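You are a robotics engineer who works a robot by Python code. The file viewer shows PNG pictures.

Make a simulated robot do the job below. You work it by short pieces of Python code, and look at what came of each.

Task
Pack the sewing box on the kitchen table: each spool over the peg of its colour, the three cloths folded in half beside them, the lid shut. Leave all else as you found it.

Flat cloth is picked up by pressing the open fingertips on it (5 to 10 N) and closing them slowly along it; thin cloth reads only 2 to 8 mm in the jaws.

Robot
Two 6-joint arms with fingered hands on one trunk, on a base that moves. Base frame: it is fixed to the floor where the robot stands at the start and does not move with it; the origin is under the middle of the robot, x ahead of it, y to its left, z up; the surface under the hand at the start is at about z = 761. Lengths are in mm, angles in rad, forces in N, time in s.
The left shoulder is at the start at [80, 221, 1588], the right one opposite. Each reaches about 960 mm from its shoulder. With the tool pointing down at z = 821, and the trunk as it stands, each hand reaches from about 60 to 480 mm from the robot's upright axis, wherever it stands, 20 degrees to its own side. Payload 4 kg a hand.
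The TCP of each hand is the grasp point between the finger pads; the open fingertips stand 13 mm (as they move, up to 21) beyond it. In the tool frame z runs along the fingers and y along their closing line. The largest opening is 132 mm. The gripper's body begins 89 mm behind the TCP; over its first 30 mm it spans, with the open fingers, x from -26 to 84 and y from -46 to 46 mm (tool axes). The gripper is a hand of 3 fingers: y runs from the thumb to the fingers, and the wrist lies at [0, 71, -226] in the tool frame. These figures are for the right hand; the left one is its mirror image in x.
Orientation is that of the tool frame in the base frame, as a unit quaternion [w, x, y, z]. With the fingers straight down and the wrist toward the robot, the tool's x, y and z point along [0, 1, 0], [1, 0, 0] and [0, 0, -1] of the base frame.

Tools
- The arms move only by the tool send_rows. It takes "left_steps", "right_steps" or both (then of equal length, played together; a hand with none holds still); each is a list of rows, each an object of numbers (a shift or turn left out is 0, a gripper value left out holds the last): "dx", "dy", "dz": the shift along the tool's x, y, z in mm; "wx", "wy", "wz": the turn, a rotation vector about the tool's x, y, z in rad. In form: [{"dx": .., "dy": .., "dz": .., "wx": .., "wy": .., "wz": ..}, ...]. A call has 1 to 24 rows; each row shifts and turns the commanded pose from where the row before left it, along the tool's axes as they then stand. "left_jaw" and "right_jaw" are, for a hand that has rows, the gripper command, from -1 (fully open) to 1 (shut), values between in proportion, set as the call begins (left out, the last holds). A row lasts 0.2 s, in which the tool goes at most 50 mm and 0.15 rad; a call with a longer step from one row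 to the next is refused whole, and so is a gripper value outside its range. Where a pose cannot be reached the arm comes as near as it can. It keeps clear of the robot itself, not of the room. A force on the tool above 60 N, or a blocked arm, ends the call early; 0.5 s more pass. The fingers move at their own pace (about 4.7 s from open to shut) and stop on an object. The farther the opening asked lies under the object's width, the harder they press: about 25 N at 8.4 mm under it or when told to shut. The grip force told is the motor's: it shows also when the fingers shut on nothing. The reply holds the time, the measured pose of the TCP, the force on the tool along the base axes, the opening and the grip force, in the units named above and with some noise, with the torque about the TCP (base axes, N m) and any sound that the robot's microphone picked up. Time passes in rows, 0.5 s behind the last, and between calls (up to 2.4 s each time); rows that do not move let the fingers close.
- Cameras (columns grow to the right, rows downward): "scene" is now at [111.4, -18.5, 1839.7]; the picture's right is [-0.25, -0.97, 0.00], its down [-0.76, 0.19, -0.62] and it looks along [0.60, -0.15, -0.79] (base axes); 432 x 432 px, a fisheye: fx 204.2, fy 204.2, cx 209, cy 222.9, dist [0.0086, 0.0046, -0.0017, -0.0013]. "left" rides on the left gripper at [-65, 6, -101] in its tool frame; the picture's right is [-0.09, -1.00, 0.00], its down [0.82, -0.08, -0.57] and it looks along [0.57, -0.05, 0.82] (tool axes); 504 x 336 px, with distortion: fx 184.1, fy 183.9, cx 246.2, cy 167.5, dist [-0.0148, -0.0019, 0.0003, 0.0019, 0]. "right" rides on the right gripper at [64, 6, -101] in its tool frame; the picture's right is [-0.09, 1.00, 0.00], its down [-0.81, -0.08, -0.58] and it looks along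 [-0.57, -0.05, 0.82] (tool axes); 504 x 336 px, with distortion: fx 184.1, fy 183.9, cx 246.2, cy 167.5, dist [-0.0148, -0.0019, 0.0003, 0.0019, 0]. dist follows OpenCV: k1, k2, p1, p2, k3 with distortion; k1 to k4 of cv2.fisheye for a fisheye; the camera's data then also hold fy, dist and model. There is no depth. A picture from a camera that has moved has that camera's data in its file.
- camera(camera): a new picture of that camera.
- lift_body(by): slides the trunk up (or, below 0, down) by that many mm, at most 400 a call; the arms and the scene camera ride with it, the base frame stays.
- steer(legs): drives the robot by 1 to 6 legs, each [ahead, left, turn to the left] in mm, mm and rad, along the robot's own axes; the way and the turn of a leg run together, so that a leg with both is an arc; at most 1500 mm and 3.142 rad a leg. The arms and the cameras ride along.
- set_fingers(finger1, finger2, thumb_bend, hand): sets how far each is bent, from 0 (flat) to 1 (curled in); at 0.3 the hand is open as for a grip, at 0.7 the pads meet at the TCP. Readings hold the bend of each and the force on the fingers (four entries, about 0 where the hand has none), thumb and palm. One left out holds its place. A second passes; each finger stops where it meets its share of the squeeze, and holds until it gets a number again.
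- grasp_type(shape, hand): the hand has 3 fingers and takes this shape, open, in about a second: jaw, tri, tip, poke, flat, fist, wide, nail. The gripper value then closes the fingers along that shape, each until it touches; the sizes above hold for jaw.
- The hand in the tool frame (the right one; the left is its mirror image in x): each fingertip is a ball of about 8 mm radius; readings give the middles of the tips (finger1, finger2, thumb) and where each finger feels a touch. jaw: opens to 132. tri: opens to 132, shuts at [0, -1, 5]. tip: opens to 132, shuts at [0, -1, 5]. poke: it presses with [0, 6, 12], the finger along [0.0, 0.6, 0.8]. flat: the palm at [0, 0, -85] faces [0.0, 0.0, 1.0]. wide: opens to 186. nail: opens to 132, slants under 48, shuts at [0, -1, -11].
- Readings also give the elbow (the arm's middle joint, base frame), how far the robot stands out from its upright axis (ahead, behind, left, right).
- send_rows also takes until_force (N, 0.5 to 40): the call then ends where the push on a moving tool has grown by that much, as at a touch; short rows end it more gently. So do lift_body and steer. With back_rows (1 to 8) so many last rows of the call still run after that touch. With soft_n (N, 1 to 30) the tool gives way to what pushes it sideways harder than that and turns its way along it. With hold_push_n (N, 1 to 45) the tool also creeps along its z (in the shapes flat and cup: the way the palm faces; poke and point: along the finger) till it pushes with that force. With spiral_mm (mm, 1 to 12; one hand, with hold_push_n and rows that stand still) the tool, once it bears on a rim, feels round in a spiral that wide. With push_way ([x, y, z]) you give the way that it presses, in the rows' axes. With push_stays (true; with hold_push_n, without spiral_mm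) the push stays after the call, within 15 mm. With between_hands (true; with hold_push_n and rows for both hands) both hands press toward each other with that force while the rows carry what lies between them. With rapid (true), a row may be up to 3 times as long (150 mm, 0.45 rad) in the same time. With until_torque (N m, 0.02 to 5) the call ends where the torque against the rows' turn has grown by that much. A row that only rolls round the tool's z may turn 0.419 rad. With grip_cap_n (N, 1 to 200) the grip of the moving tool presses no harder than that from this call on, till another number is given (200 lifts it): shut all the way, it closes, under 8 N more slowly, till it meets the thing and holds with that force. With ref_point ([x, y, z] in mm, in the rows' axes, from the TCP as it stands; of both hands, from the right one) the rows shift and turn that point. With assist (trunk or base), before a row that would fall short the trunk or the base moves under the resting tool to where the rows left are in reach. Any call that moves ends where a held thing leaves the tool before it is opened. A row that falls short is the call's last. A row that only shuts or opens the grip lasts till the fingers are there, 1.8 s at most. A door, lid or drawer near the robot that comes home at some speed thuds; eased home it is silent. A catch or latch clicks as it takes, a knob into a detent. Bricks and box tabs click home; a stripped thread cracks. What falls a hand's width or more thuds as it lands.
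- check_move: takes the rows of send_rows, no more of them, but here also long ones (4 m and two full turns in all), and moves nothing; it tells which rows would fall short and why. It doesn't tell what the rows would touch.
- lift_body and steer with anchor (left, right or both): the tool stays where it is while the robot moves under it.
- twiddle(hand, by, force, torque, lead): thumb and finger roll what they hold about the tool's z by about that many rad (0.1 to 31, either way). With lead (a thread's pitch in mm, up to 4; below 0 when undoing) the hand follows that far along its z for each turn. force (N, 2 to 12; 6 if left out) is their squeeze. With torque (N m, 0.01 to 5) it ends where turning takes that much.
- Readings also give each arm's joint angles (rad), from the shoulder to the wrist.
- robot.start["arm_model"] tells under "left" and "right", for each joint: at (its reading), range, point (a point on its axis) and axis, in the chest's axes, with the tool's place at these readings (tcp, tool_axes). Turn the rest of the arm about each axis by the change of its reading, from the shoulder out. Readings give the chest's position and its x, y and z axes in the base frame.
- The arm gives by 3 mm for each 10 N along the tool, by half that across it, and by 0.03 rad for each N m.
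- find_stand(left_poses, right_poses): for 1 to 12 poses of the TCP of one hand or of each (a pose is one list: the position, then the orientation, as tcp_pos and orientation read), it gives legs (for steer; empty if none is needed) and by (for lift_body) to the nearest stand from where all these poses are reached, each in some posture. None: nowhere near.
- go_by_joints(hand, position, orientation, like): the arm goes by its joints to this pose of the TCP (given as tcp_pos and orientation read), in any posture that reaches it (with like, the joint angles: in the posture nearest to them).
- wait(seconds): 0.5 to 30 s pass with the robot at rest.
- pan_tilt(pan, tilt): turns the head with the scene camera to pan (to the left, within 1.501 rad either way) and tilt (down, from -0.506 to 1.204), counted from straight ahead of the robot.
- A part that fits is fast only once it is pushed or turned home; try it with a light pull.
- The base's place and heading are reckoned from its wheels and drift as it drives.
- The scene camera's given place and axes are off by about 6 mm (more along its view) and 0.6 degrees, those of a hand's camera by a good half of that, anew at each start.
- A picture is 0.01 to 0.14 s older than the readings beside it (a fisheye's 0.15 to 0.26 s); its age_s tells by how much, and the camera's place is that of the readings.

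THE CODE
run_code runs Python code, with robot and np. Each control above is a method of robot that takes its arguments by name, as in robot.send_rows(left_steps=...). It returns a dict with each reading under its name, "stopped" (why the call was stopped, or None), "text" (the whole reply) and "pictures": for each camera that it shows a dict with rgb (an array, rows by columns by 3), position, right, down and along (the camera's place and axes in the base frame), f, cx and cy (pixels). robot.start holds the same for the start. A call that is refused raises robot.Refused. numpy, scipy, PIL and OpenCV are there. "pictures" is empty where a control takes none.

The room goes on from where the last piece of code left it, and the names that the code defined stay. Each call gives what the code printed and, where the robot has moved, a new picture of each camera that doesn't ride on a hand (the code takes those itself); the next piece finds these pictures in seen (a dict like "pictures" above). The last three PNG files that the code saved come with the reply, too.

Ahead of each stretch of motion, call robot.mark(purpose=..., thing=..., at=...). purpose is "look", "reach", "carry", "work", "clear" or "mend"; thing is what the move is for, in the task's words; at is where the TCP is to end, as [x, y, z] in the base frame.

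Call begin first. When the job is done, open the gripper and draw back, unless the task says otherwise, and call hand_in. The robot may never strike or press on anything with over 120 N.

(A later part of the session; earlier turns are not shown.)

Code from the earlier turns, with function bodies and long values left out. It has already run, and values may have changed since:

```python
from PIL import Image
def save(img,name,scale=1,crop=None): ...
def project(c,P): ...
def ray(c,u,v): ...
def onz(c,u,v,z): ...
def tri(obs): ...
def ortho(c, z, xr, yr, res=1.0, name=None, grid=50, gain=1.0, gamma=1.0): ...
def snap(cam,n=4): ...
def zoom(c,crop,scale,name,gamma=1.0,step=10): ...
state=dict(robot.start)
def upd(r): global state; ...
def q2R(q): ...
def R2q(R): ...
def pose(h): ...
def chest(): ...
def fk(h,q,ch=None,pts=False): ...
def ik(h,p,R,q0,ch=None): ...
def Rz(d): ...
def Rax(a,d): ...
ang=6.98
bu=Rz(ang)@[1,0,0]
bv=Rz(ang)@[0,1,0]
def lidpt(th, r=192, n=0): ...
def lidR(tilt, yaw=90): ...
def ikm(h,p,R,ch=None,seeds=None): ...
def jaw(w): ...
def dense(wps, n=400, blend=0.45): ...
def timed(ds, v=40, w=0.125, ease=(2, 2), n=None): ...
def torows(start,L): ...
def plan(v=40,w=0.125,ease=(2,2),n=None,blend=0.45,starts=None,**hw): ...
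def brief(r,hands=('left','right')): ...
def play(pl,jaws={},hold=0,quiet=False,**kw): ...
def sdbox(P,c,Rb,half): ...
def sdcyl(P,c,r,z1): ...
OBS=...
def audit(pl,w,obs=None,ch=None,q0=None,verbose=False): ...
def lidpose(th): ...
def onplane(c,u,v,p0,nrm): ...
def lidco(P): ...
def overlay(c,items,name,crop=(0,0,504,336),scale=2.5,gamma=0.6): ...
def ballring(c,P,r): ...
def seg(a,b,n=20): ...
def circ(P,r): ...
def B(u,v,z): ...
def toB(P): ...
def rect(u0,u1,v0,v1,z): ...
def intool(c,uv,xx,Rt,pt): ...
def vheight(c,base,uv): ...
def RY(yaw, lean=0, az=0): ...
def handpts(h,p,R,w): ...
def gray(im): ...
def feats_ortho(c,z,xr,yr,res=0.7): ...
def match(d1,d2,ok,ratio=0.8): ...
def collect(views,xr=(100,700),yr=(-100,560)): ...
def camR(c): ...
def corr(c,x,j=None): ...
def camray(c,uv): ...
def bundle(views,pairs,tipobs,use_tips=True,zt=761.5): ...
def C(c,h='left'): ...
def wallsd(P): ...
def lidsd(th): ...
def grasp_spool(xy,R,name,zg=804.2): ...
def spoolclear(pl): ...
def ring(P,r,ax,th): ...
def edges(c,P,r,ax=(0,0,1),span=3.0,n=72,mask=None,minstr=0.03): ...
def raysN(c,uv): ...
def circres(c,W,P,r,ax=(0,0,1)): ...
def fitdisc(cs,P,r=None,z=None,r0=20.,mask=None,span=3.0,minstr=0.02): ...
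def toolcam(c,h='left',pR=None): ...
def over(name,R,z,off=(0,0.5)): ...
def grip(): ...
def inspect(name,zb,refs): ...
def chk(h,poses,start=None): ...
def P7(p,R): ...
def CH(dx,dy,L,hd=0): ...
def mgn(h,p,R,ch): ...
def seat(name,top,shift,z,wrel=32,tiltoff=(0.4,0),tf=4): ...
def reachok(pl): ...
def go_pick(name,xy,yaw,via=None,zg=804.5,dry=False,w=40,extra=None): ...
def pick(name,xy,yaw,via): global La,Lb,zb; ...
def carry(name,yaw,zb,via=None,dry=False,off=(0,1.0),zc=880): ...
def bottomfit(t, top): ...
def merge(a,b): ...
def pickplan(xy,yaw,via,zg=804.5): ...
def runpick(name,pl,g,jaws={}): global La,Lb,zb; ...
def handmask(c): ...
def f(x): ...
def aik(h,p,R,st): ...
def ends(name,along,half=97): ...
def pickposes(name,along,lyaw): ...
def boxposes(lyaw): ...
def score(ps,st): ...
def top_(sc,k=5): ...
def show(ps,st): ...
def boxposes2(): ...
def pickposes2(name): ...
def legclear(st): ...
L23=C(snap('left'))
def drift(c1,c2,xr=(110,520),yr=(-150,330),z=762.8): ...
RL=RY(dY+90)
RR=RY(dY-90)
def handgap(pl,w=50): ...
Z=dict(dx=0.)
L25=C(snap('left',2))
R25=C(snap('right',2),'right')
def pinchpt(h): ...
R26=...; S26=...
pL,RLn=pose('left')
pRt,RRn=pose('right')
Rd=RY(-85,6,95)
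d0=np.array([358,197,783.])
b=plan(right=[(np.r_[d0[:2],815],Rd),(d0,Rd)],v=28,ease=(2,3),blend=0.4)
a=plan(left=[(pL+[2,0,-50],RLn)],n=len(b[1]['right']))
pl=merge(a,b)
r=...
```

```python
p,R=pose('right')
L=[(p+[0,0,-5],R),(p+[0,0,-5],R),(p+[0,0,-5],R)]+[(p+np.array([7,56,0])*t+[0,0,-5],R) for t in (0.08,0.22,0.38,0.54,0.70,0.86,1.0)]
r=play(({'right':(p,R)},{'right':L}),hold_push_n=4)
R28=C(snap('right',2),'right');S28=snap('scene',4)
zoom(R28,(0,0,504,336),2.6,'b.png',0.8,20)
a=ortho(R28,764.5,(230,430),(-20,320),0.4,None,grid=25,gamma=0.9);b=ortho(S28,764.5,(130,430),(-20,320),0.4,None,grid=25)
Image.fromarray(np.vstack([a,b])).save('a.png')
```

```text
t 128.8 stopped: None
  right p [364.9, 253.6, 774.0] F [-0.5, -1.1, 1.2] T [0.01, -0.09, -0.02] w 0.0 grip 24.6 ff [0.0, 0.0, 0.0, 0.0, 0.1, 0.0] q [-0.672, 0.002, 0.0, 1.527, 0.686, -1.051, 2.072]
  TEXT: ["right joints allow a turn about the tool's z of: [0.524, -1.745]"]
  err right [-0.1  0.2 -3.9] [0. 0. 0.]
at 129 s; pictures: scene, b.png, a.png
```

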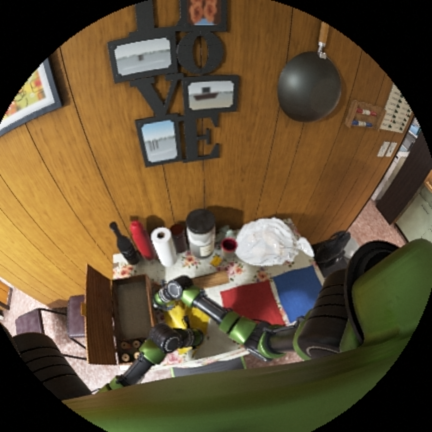

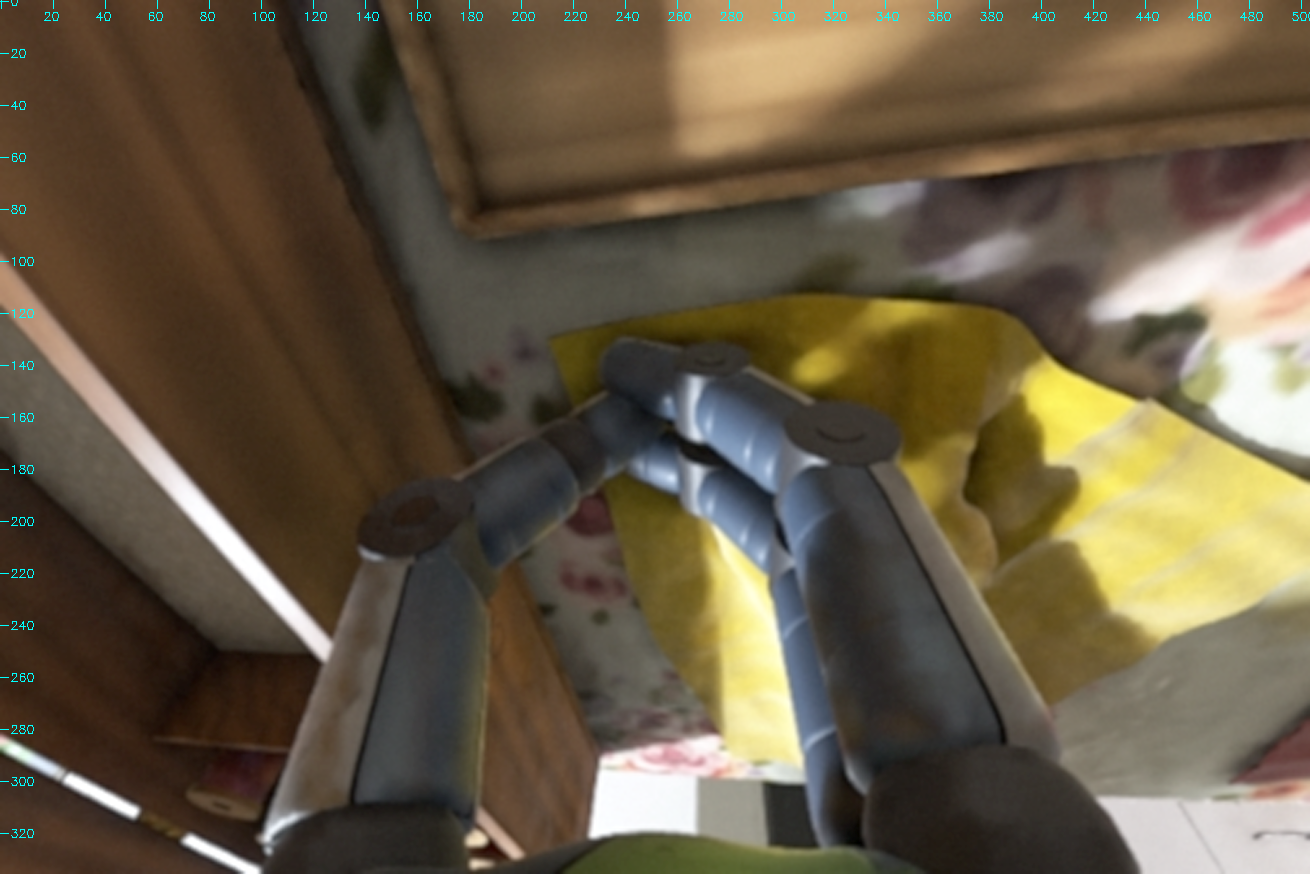

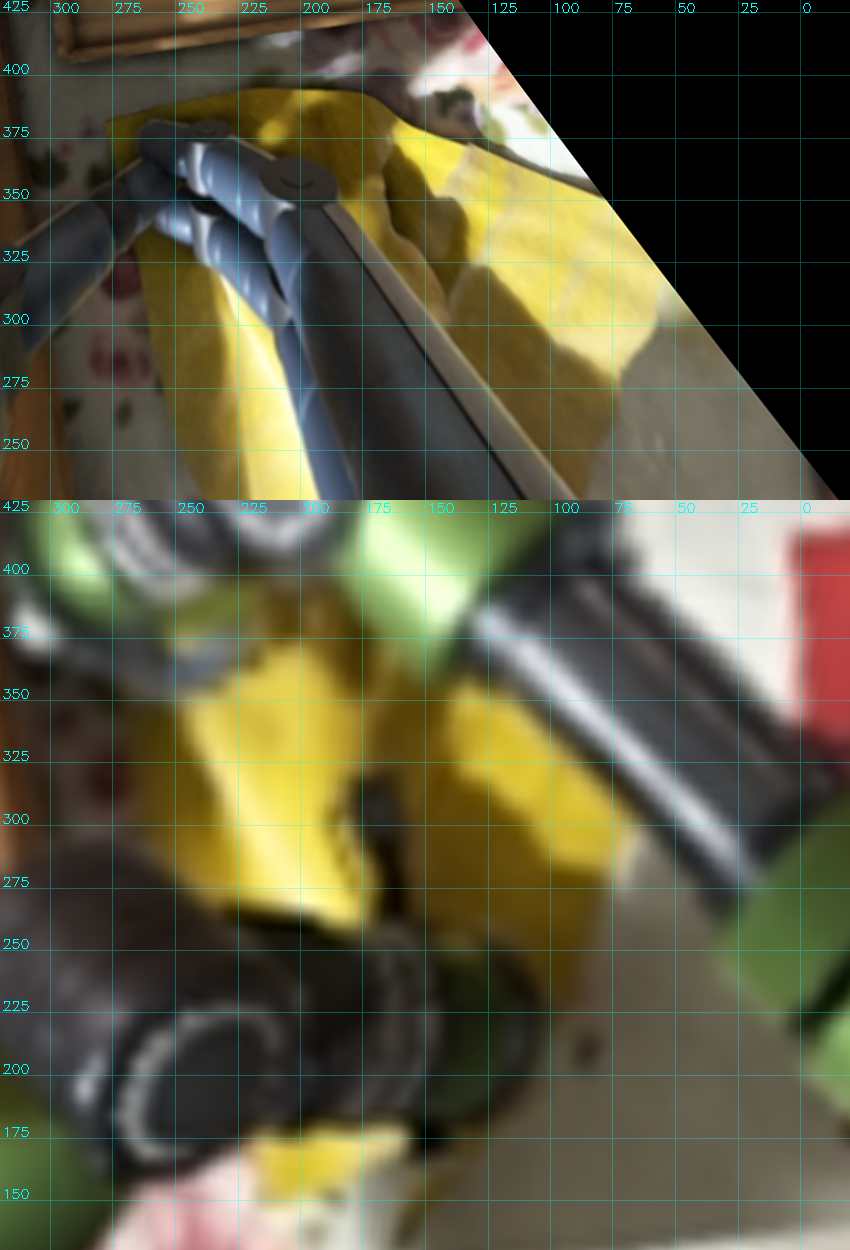

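```python
p,R=pose('right');RR=RY(-86)
g=np.array([357,161,786.])
robot.mark(purpose='mend',thing='yellow cloth',at=[357.,161.,776.])
pl=plan(right=[(p+[0,-2,36],R),(np.r_[g[:2],812],RR),(g,RR)],v=24,ease=(1,3),blend=0.4)
audit(pl,36)
if reachok(pl):
    r=play(pl,jaws={'right':jaw(38)})
    R29=C(snap('right',3),'right')
    zoom(R29,(0,0,504,336),2.6,'b.png',0.8,20)
    ortho(R29,764.5,(260,430),(10,310),0.25,'a.png',grid=25,gamma=0.9)
```

```text
right rows 8 margin 0.74 err 0.0 dq 0.08 end q [-0.54 -0.14  0.    1.73  0.6  -1.22  2.06] {'table': (9, 0, 5), 'spools': (23, 0, 2), 'walls': (2, 0, 13)}
t 130.9 stopped: None
  right p [356.7, 161.1, 785.9] F [-0.3, 0.7, 0.5] T [-0.15, -0.04, 0.01] w 37.5 grip 0.1 ff [0.0, 0.0, 0.0, 0.1, 0.0, 0.1] q [-0.546, -0.147, 0.0, 1.742, 0.602, -1.222, 2.066]
  TEXT: ["right joints allow a turn about the tool's z of: [0.698, -1.222]"]
  err right [-0.3  0.1 -0.1] [-0.01  0.23  0.01]
at 131 s; pictures: scene, b.png, a.png
```

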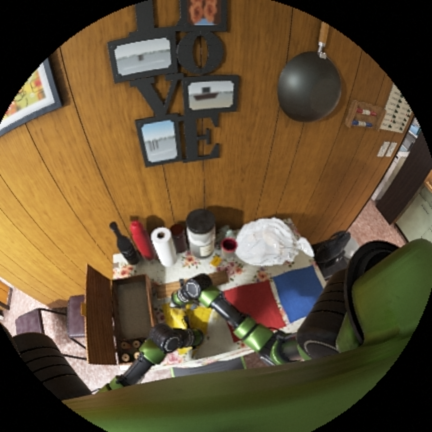

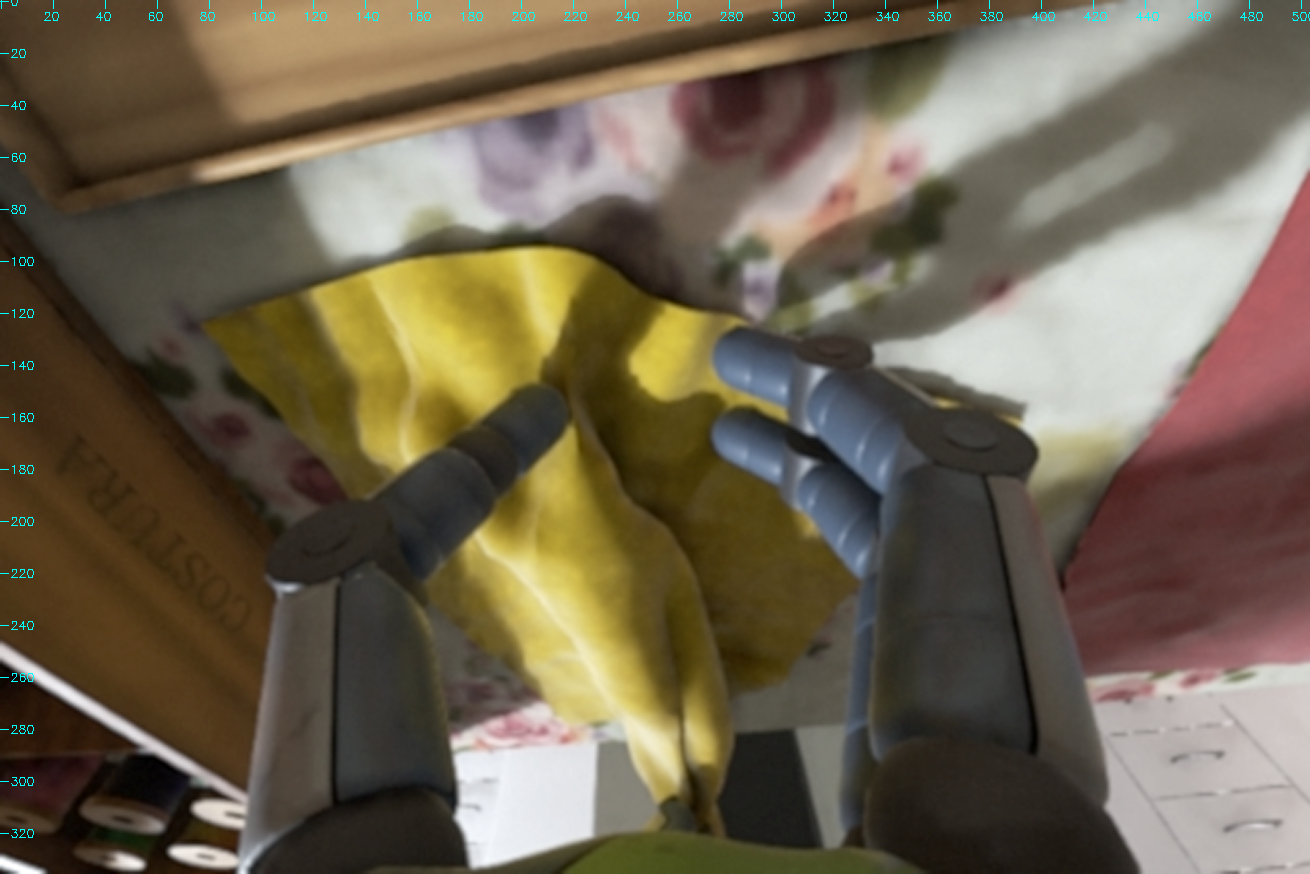

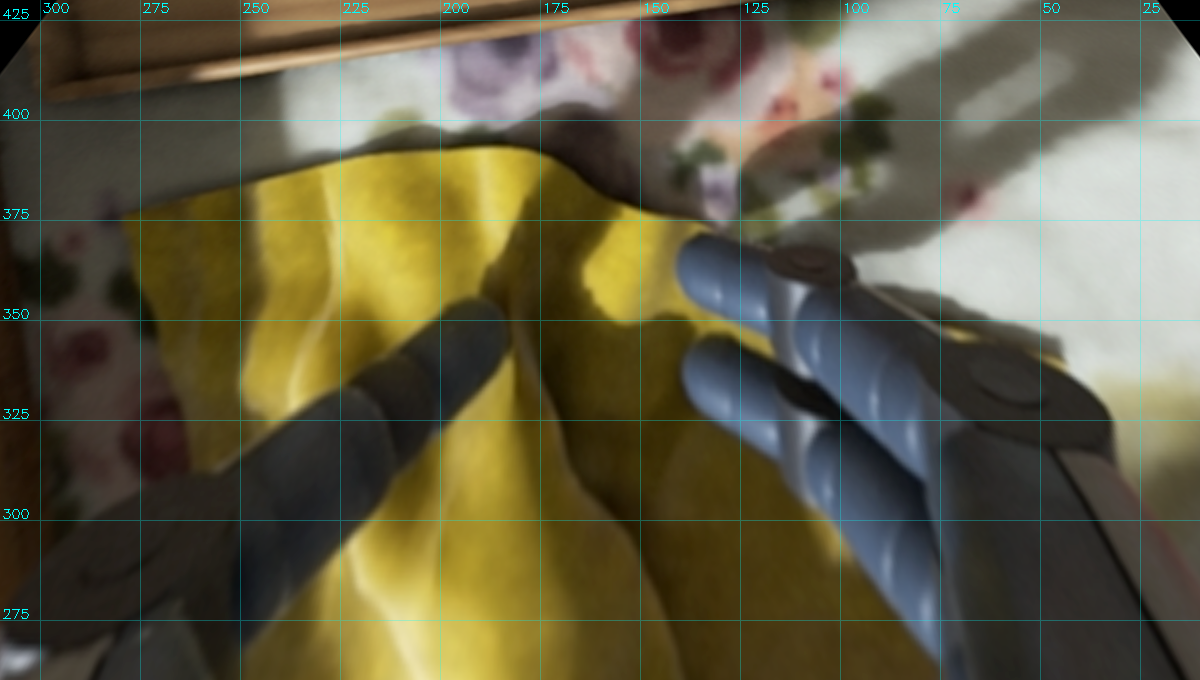

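```python
RR=RY(-91)
r=play(plan(right=[(np.array([352,169,781.]),RR)],v=6,ease=(0,0)),quiet=True)
r=upd(robot.send_rows(right_steps=[dict(dz=2.)]+[Z]*4,hold_push_n=8));brief(r,['right'])
r=upd(robot.send_rows(right_steps=[Z]*8,right_jaw=1.0,hold_push_n=8));brief(r)
print(state['right_fingertips'])
R30=C(snap('right',3),'right')
zoom(R30,(0,0,504,336),2.6,'b.png',0.8,20)
ortho(R30,764.5,(260,430),(10,310),0.25,'a.png',grid=25,gamma=0.9)
```

```text
t 133.5 stopped: None
  right p [352.5, 169.4, 775.8] F [-0.3, -0.6, 9.1] T [-0.27, -0.03, 0.01] w 38.4 grip 0.0 ff [0.0, 0.0, 0.1, 0.1, 0.0, 0.1] q [-0.593, -0.154, 0.0, 1.719, 0.553, -1.121, 2.169]
  TEXT: ["right joints allow a turn about the tool's z of: [0.524, -1.396]"]
t 137.5 stopped: None
  left p [189.9, 135.1, 830.7] F [0.2, -0.1, 0.9] T [0.04, 0.04, 0.01] w 5.9 grip 25.3 ff [0.0, 0.0, 0.1, 0.0, 0.0, 0.0] q [-0.867, -0.555, 0.0, 2.168, 0.504, -1.107, 2.311]
  right p [352.4, 169.3, 776.5] F [-0.3, -1.0, 7.5] T [-0.09, -0.02, 0.01] w 0.0 grip 24.6 ff [0.0, 0.0, 0.1, 0.0, 0.1, 0.0] q [-0.592, -0.155, 0.0, 1.721, 0.555, -1.122, 2.168]
  TEXT: ["right joints allow a turn about the tool's z of: [0.524, -1.396]"]
[[12.4, 11.9, 5.7], [-12.0, 12.2, 5.8], [-0.3, -2.6, 4.3]]
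at 138 s; pictures: scene, b.png, a.png
```

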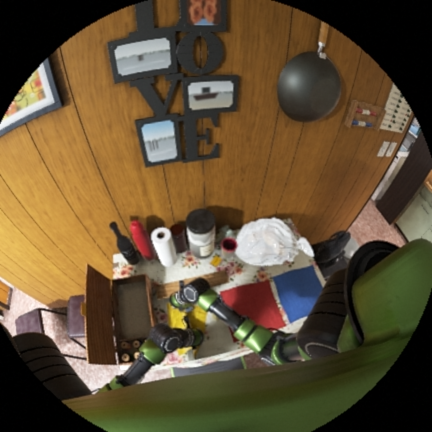

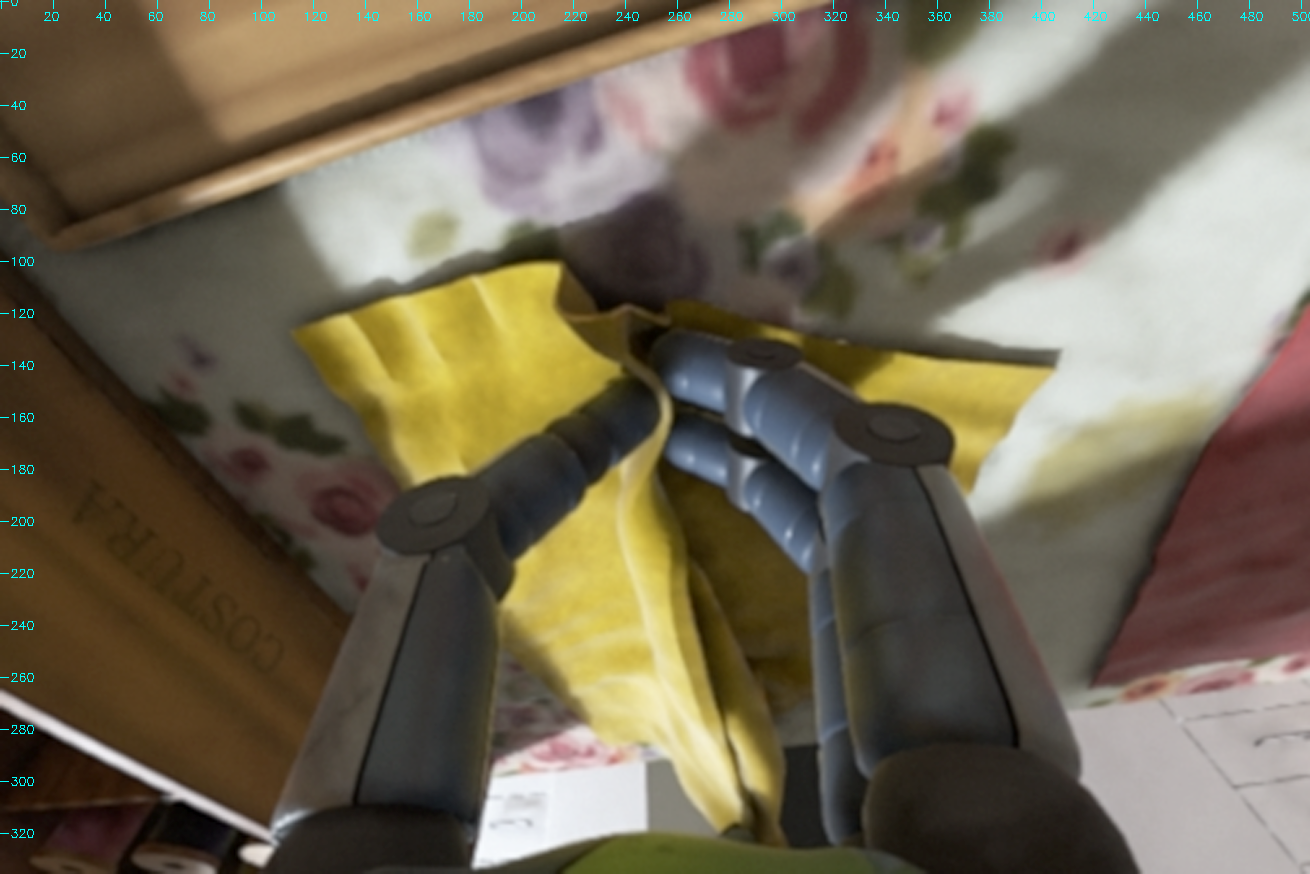

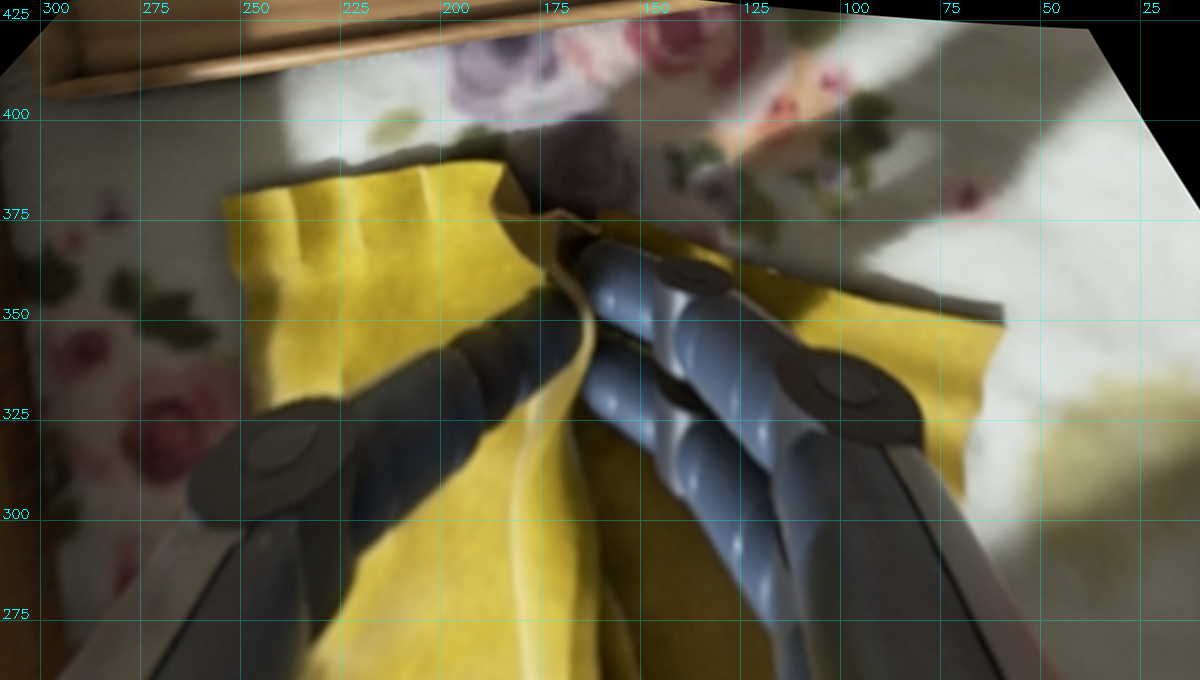

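```python
def tipoff(h):
    t=np.array(state[h+'_fingertips']);o=(t[0]+t[1])/4+t[2]/2;return np.array([0,o[1],o[2]])
OFF={h:tipoff(h) for h in('left','right')};print(OFF,pinchpt('left'),pinchpt('right'))
def at(h,P,R): return (np.array(P,float)-R@OFF[h],R)
RLc=RY(ang+90,4,ang+40);RRc=RY(ang-90)
a=plan(left=[at('left',(192,150,838),pose('left')[1]),at('left',(222,168,888),RLc)],n=11,ease=(3,2))
b=plan(right=[at('right',(368,170,825),RY(-88)),at('right',(407,190,888),RRc)],n=11,ease=(3,2))
pl=merge(a,b);audit(pl,3)
def spacing(pl): return [round(float(np.linalg.norm(l[0]+l[1]@OFF['left']-r[0]-r[1]@OFF['right']))) for l,r in zip(pl[1]['left'],pl[1]['right'])]
print(spacing(pl),handgap(pl,5))
if reachok(pl) and max(spacing(pl))<189:
    robot.mark(purpose='carry',thing='yellow cloth',at=[float(x) for x in B(-44,116,788)])
    r=play(pl);print(state['left_fingertips'],state['right_fingertips'])
    L31=C(snap('left',2));R31=C(snap('right',2),'right');S31=snap('scene',4)
    zoom(L31,(0,0,504,336),2.6,'a.png',0.7,20);zoom(R31,(0,0,504,336),2.6,'b.png',0.8,20);zoom(S31,(110,260,260,380),8,'c.png')
```

```text
{'left': array([ 0.  , 13.4 ,  0.25]), 'right': array([0.  , 4.73, 5.03])} [188.66 148.44 830.37] [352.29 164.56 771.49]
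left rows 11 margin 0.25 err 0.0 dq 0.02 end q [-0.76 -0.51  0.    2.32  0.44 -1.32  2.31] {'table': (58, 0, 5)}
right rows 11 margin 0.50 err 0.0 dq 0.05 end q [-0.53  0.05  0.    1.85  0.59 -1.51  2.18] {'table': (6, 0, 5), 'spools': (32, 4, 0)}
[174, 174, 172, 171, 171, 172, 175, 179, 182, 185, 186] [37, 38, 41, 45, 47, 51, 56, 62, 68, 72, 74]
t 140.3 stopped: None
  left p [224.4, 155.2, 887.2] F [0.6, 0.0, 0.1] T [0.03, -0.02, -0.02] w 5.9 grip 25.1 ff [0.0, 0.0, 0.0, 0.0, 0.0, 0.0] q [-0.764, -0.517, 0.0, 2.321, 0.44, -1.314, 2.311]
  right p [407.4, 193.9, 889.0] F [-1.2, 0.6, -0.4] T [-0.13, -0.09, -0.01] w 0.0 grip 25.3 ff [0.0, 0.1, 0.1, 0.0, 0.0, 0.1] q [-0.527, 0.037, 0.0, 1.85, 0.595, -1.504, 2.176]
  TEXT: ["left joints allow a turn about the tool's z of: [0.873, -0.524]", "right joints allow a turn about the tool's z of: [0.698, -0.873]"]
  err left [ 0.77  0.5  -0.45] [-0.12  0.15 -0.1 ]
  err right [ 0.97 -0.79 -4.02] [ 0.09  0.35 -0.1 ]
[[-12.5, 16.4, 3.6], [12.0, 18.8, 3.0], [0.0, 9.2, -2.8]] [[12.4, 11.9, 5.7], [-12.0, 12.2, 5.8], [-0.3, -2.6, 4.3]]
at 141 s; pictures: scene, a.png, b.png, c.png
```

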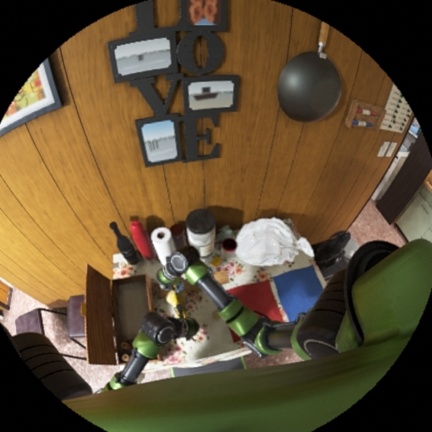

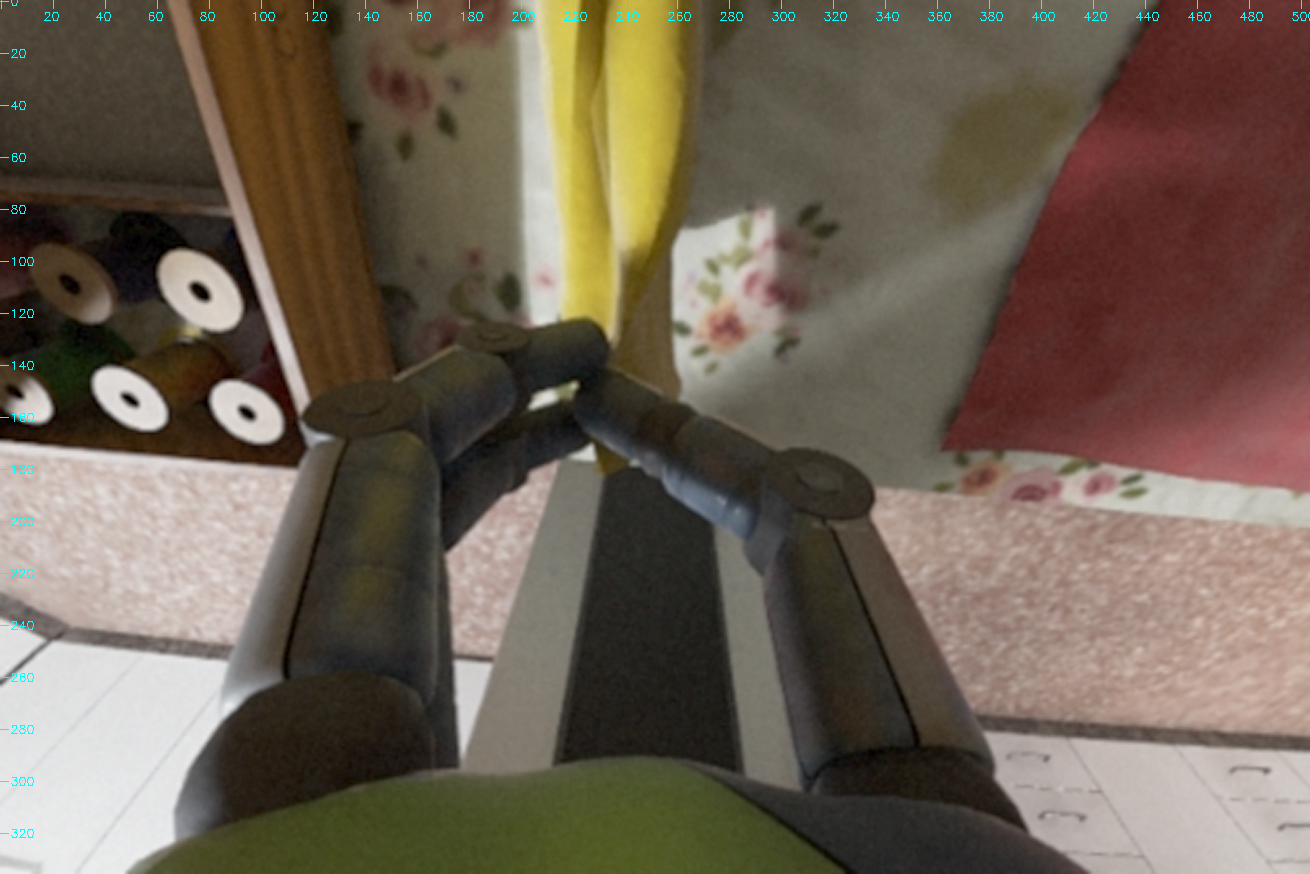

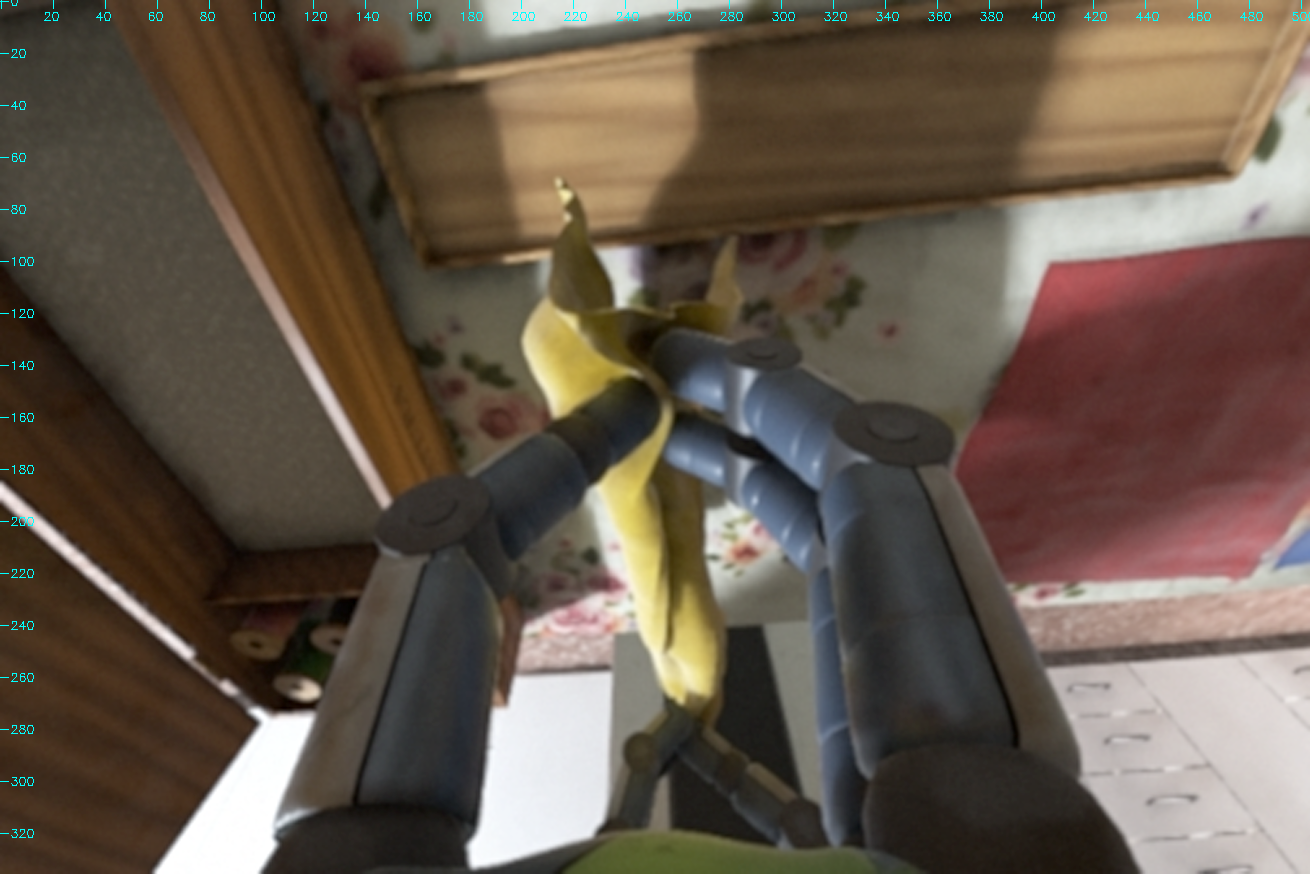

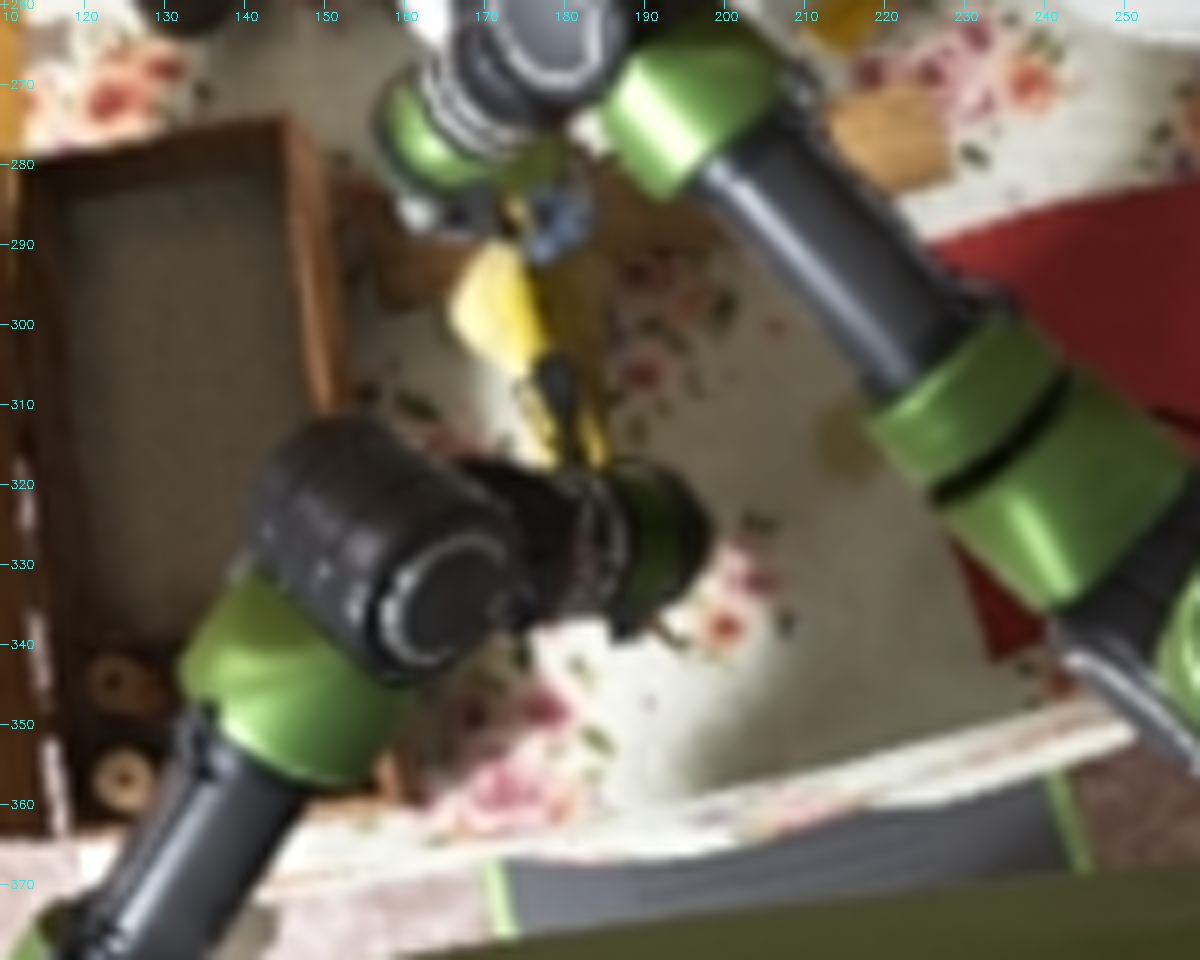

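```python
print('far corners',onz(R31,214,68,785),onz(R31,280,90,785))
for n,uv in dict(blue=(76.5,111.5),black=(27,109.5),red=(94.5,158.5),yellow=(49.5,153.5)).items():
    x,k,e=fitdisc([L31],onz(L31,*uv,821.8),z=821.8,r0=4.1,span=2);print(n,toB(x[:3]),e)
it=[(rect(-199,194,3,183,829),(0,255,255)),(rect(-193,188,9,177,829),(0,255,0)),(rect(-90,188,9,177,769),(255,0,255))]
def rectl(u0,u1,v0,v1,z,col): return [(seg(B(a,b,z),B(c,d,z),30)[i:i+2],col) for a,b,c,d in((u0,v0,u1,v0),(u1,v0,u1,v1),(u1,v1,u0,v1),(u0,v1,u0,v0)) for i in range(29)]
def boxitems(): return rectl(-199,194,3,183,829,(0,255,255))+rectl(-193,188,9,177,829,(0,255,0))+rectl(-90,188,9,177,769,(255,0,255))
a=overlay(L23,boxitems(),None,(0,0,250,280),3,0.6);b=overlay(R31,boxitems(),None,(0,0,220,280),3,0.6)
Image.fromarray(np.hstack([a,b])).save('a.png')
overlay(S31,boxitems(),'b.png',(90,260,190,380),9,0.6)
```

```text
far corners [447.63 226.2  785.  ] [429.11 158.28 785.  ]
blue [-118.28   35.32  821.8 ] 0.11
black [-119.65   89.05  821.8 ] 0.09
red [-171.59   35.55  821.8 ] 0.11
yellow [-170.41   88.73  821.8 ] 0.15
at 141 s; pictures: a.png, b.png
```

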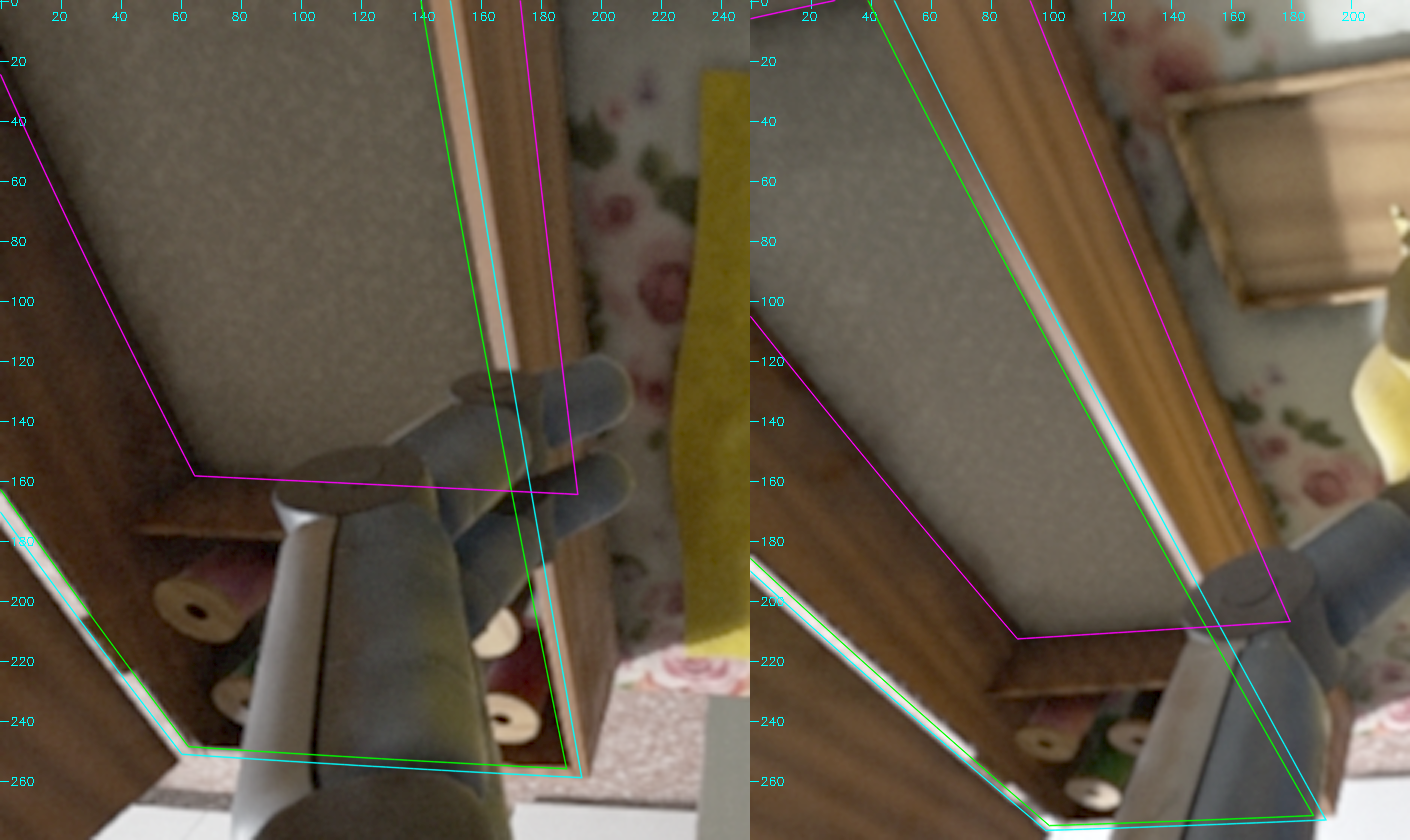

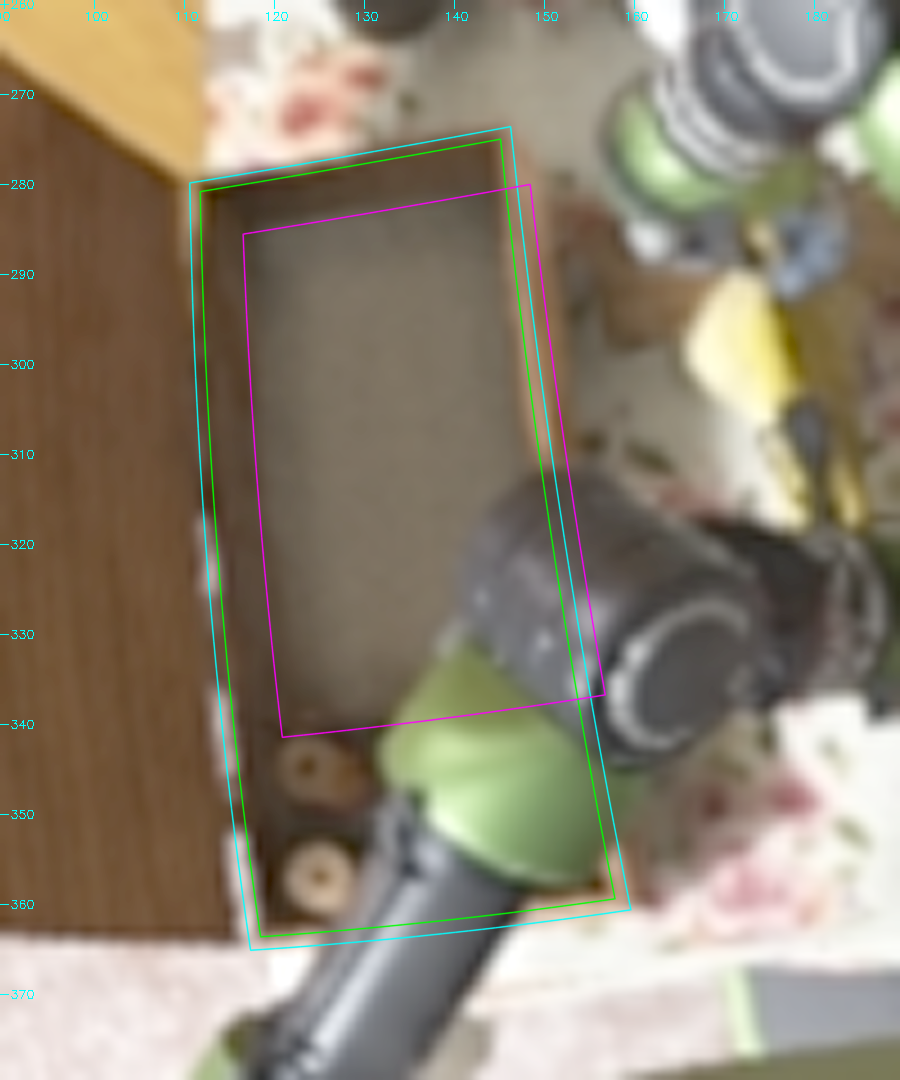

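```python
w0,l0=wallsd,lidsd(101)
OBS['walls']=lambda P:w0(P-(bu*1.5-bv*2));OBS['lid']=lambda P:l0(P-(bu*1.5-bv*2));OBS['spools']=lambda P:sdbox(P,np.array([452,125,768]),Rz(6),np.array([35,175,7]))
def handpts2(h,p,R,yf,yt):
    # yf, yt: tool y of the fingertips and of the thumb's tip
    s=1 if h=='right' else -1;S=[]
    yk=np.interp(yf,[-5,8,15,28,74],[34,39,42,49,60]);y2=np.interp(yf,[-5,8,15,28,74],[9,21,28,41,73])
    for x in(12,-12): S+=[((x,yf,5),8),((x,y2,-11),9),((x,(y2+yk)/2,-28),9.5),((x,yk,-46),11),((x,(yk+32)/2,-68),11)]
    y=-yt;yk=np.interp(y,[-10,8,15,30,75],[33,42,46,54,63])
    S+=[((0,-y,4),8),((0,-(y*2+yk)/3,-13),9),((0,-(y+2*yk)/3,-29),9.5),((0,-yk,-46),11),((0,-(yk+32)/2,-68),11)]
    for x in(-10,20,45,66): 
        for yy in((-28,0,28) if x<40 else (0,)): S.append(((s*x,yy,-105),19))
    S+=[((0,0,-135),38),((0,26,-172),40),((0,71,-226),60)]
    return np.array([p+R@np.array(a,float) for a,_ in S]),np.array([b for _,b in S],float)
def tips(h): t=np.array(state[h+'_fingertips']);return (t[0,1]+t[1,1])/2,t[2,1]
def clr(pl,tp=None,keys=('walls','lid','wine','redbottle','towel')):
    for h,T in pl[1].items():
        o=[]
        for i,(p,R) in enumerate(T):
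            P,r=handpts2(h,p,R,*((tp(i) if callable(tp) else tp) if tp is not None else tips(h)));o.append(int(min((OBS[k](P)-r).min() for k in keys)))
        print(h,'clear',o)
def layplan(uL,uR,pts,v=20,ease=(2,3)):
    # pts: (v, z, lean left, lean right, extra spacing)
    wl=[at('left',B(uL-e/2,vv,z),RY(ang+90,ll,ang+85)) for vv,z,ll,lr,e in pts]
    wr=[at('right',B(uR+e/2,vv,z),RY(ang-90,lr,ang+90)) for vv,z,ll,lr,e in pts]
    return plan(left=wl,right=wr,v=v,w=0.1,ease=ease,blend=0.45)
pl=layplan(-48,138,[(-45,893,6,3,0),(30,876,11,8,0),(72,832,13,12,0),(104,792,13,16,2),(134,786,13,18,3)],v=17)
audit(pl,3);clr(pl);print(spacing(pl),handgap(pl,5));print(reachok(pl))
e=({},{h:[T[-1]] for h,T in pl[1].items()});clr(e,(20,-21))
```

```text
left rows 22 margin 0.25 err 0.0 dq 0.08 end q [ 0.38 -0.41  0.    1.97  0.45 -1.72  1.22] {'table': (8, 21, 10), 'lid': (17, 21, 25), 'walls': (11, 16, 13)}
right rows 22 margin 0.51 err 0.0 dq 0.11 end q [-0.76  0.63  0.    0.58  1.12 -0.75  1.64] {'table': (16, 21, 0), 'towel': (52, 6, 22), 'lid': (9, 21, 13), 'walls': (7, 21, 12)}
left clear [116, 110, 101, 92, 83, 73, 64, 55, 47, 42, 37, 35, 35, 32, 28, 24, 20, 19, 18, 17, 17, 13]
right clear [92, 85, 75, 66, 58, 53, 51, 54, 52, 46, 40, 36, 35, 33, 32, 31, 30, 29, 27, 23, 15, 11]
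[186, 186, 186, 186, 186, 186, 186, 186, 186, 186, 186, 186, 186, 186, 186, 186, 187, 188, 188, 189, 189, 189] [74, 73, 73, 72, 72, 71, 71, 71, 71, 71, 71, 71, 71, 71, 71, 71, 71, 71, 72, 72, 72, 72]
left hand would fall short: row 20, 21, 22 (row 20: the arm would meet the robot's body; short by 12.0 mm and 0.0 rad; the last pose is in reach with the trunk moved by 50.0 mm; with assist the robot looks for a place from which the rows are in reach)
left fingertips at the last pose, as now bent (base frame): [[267.0, 437.0, 784.0], [243.0, 436.0, 784.0], [256.0, 426.0, 788.0]]
right fingertips at the last pose, as now bent (base frame): [[456.0, 450.0, 783.0], [432.0, 446.0, 783.0], [443.0, 461.0, 789.0]]
False
left clear [12]
right clear [0]
at 141 s; pictures: scene
```

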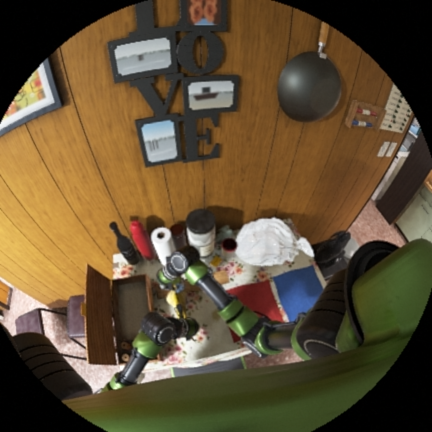

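```python
def layplan(uL,uR,pts,v=20,ease=(2,3),azl=100):
    wl=[at('left',B(uL-e/2,vv,z),RY(ang+90,ll,ang+azl)) for vv,z,ll,lr,e in pts]
    wr=[at('right',B(uR+e/2,vv,z),RY(ang-90,lr,ang+90)) for vv,z,ll,lr,e in pts]
    return plan(left=wl,right=wr,v=v,w=0.1,ease=ease,blend=0.45)
pl=layplan(-47,139,[(-45,893,6,3,0),(30,876,12,8,0),(72,832,15,12,0),(104,792,17,16,2),(133,786,18,18,3)],v=17)
audit(pl,3);clr(pl);print(spacing(pl));print(reachok(pl))
```

```text
left rows 22 margin 0.23 err 0.0 dq 0.08 end q [ 0.27 -0.38  0.    1.95  0.36 -1.72  1.35] {'table': (6, 21, 10), 'lid': (26, 21, 8), 'walls': (8, 16, 13)}
right rows 22 margin 0.51 err 0.0 dq 0.11 end q [-0.76  0.63  0.    0.58  1.12 -0.75  1.64] {'table': (16, 21, 0), 'wine': (59, 19, 22), 'towel': (51, 6, 22), 'lid': (10, 21, 13), 'walls': (8, 21, 12)}
left clear [116, 110, 101, 92, 83, 74, 64, 55, 47, 42, 37, 35, 35, 31, 27, 22, 17, 20, 20, 20, 19, 18]
right clear [92, 85, 74, 65, 58, 52, 51, 53, 52, 46, 41, 36, 35, 33, 31, 30, 29, 28, 26, 23, 16, 12]
[186, 186, 186, 186, 186, 186, 186, 186, 186, 186, 186, 186, 186, 186, 186, 186, 187, 188, 188, 189, 189, 189]
True
at 141 s; pictures: scene
```

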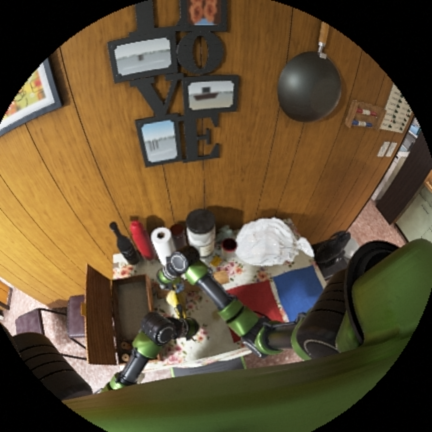

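```python
robot.mark(purpose='carry',thing='yellow cloth',at=[float(x) for x in pl[1]['left'][-1][0]])
r=play(pl);print(state['left_fingertips'],state['right_fingertips'])
def look3(tag=None,z=772):
    global Lc,Rc,Sc
    Lc=C(snap('left',3));Rc=C(snap('right',3),'right');Sc=snap('scene',6)
    zoom(Lc,(0,0,504,336),2.6,'a.png',0.6,20);zoom(Rc,(0,0,504,336),2.6,'b.png',0.6,20)
    overlay(Sc,rectl(-90,188,9,177,769,(255,0,255)),'c.png',(90,260,190,380),8,0.7)
look3()
```

```text
t 147.1 stopped: None
  left p [258.6, 418.2, 783.3] F [0.7, -0.5, 0.9] T [0.11, -0.18, -0.05] w 5.9 grip 25.1 ff [0.0, 0.0, 0.1, 0.0, 0.0, 0.0] q [0.272, -0.393, 0.0, 1.967, 0.363, -1.716, 1.344]
  right p [444.5, 456.3, 792.9] F [-1.5, 0.2, -0.2] T [-0.08, -0.05, -0.03] w 0.0 grip 24.5 ff [0.1, 0.0, 0.1, 0.0, 0.0, 0.0] q [-0.764, 0.6, 0.0, 0.649, 1.094, -0.759, 1.679]
  TEXT: ["left joints allow a turn about the tool's z of: [0.524, -0.175]", "right joints allow a turn about the tool's z of: [0.524, -0.349]"]
  err left [0.05 0.5  1.14] [ 0.11 -0.26 -0.18]
  err right [ 0.17 -0.05  0.66] [ 0.11 -0.29  0.05]
[[-12.5, 16.4, 3.6], [12.2, 18.7, 3.5], [0.0, 9.2, -2.8]] [[12.4, 11.9, 5.7], [-12.0, 12.2, 5.8], [-0.4, -2.2, 4.2]]
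at 147 s; pictures: scene, a.png, b.png, c.png
```

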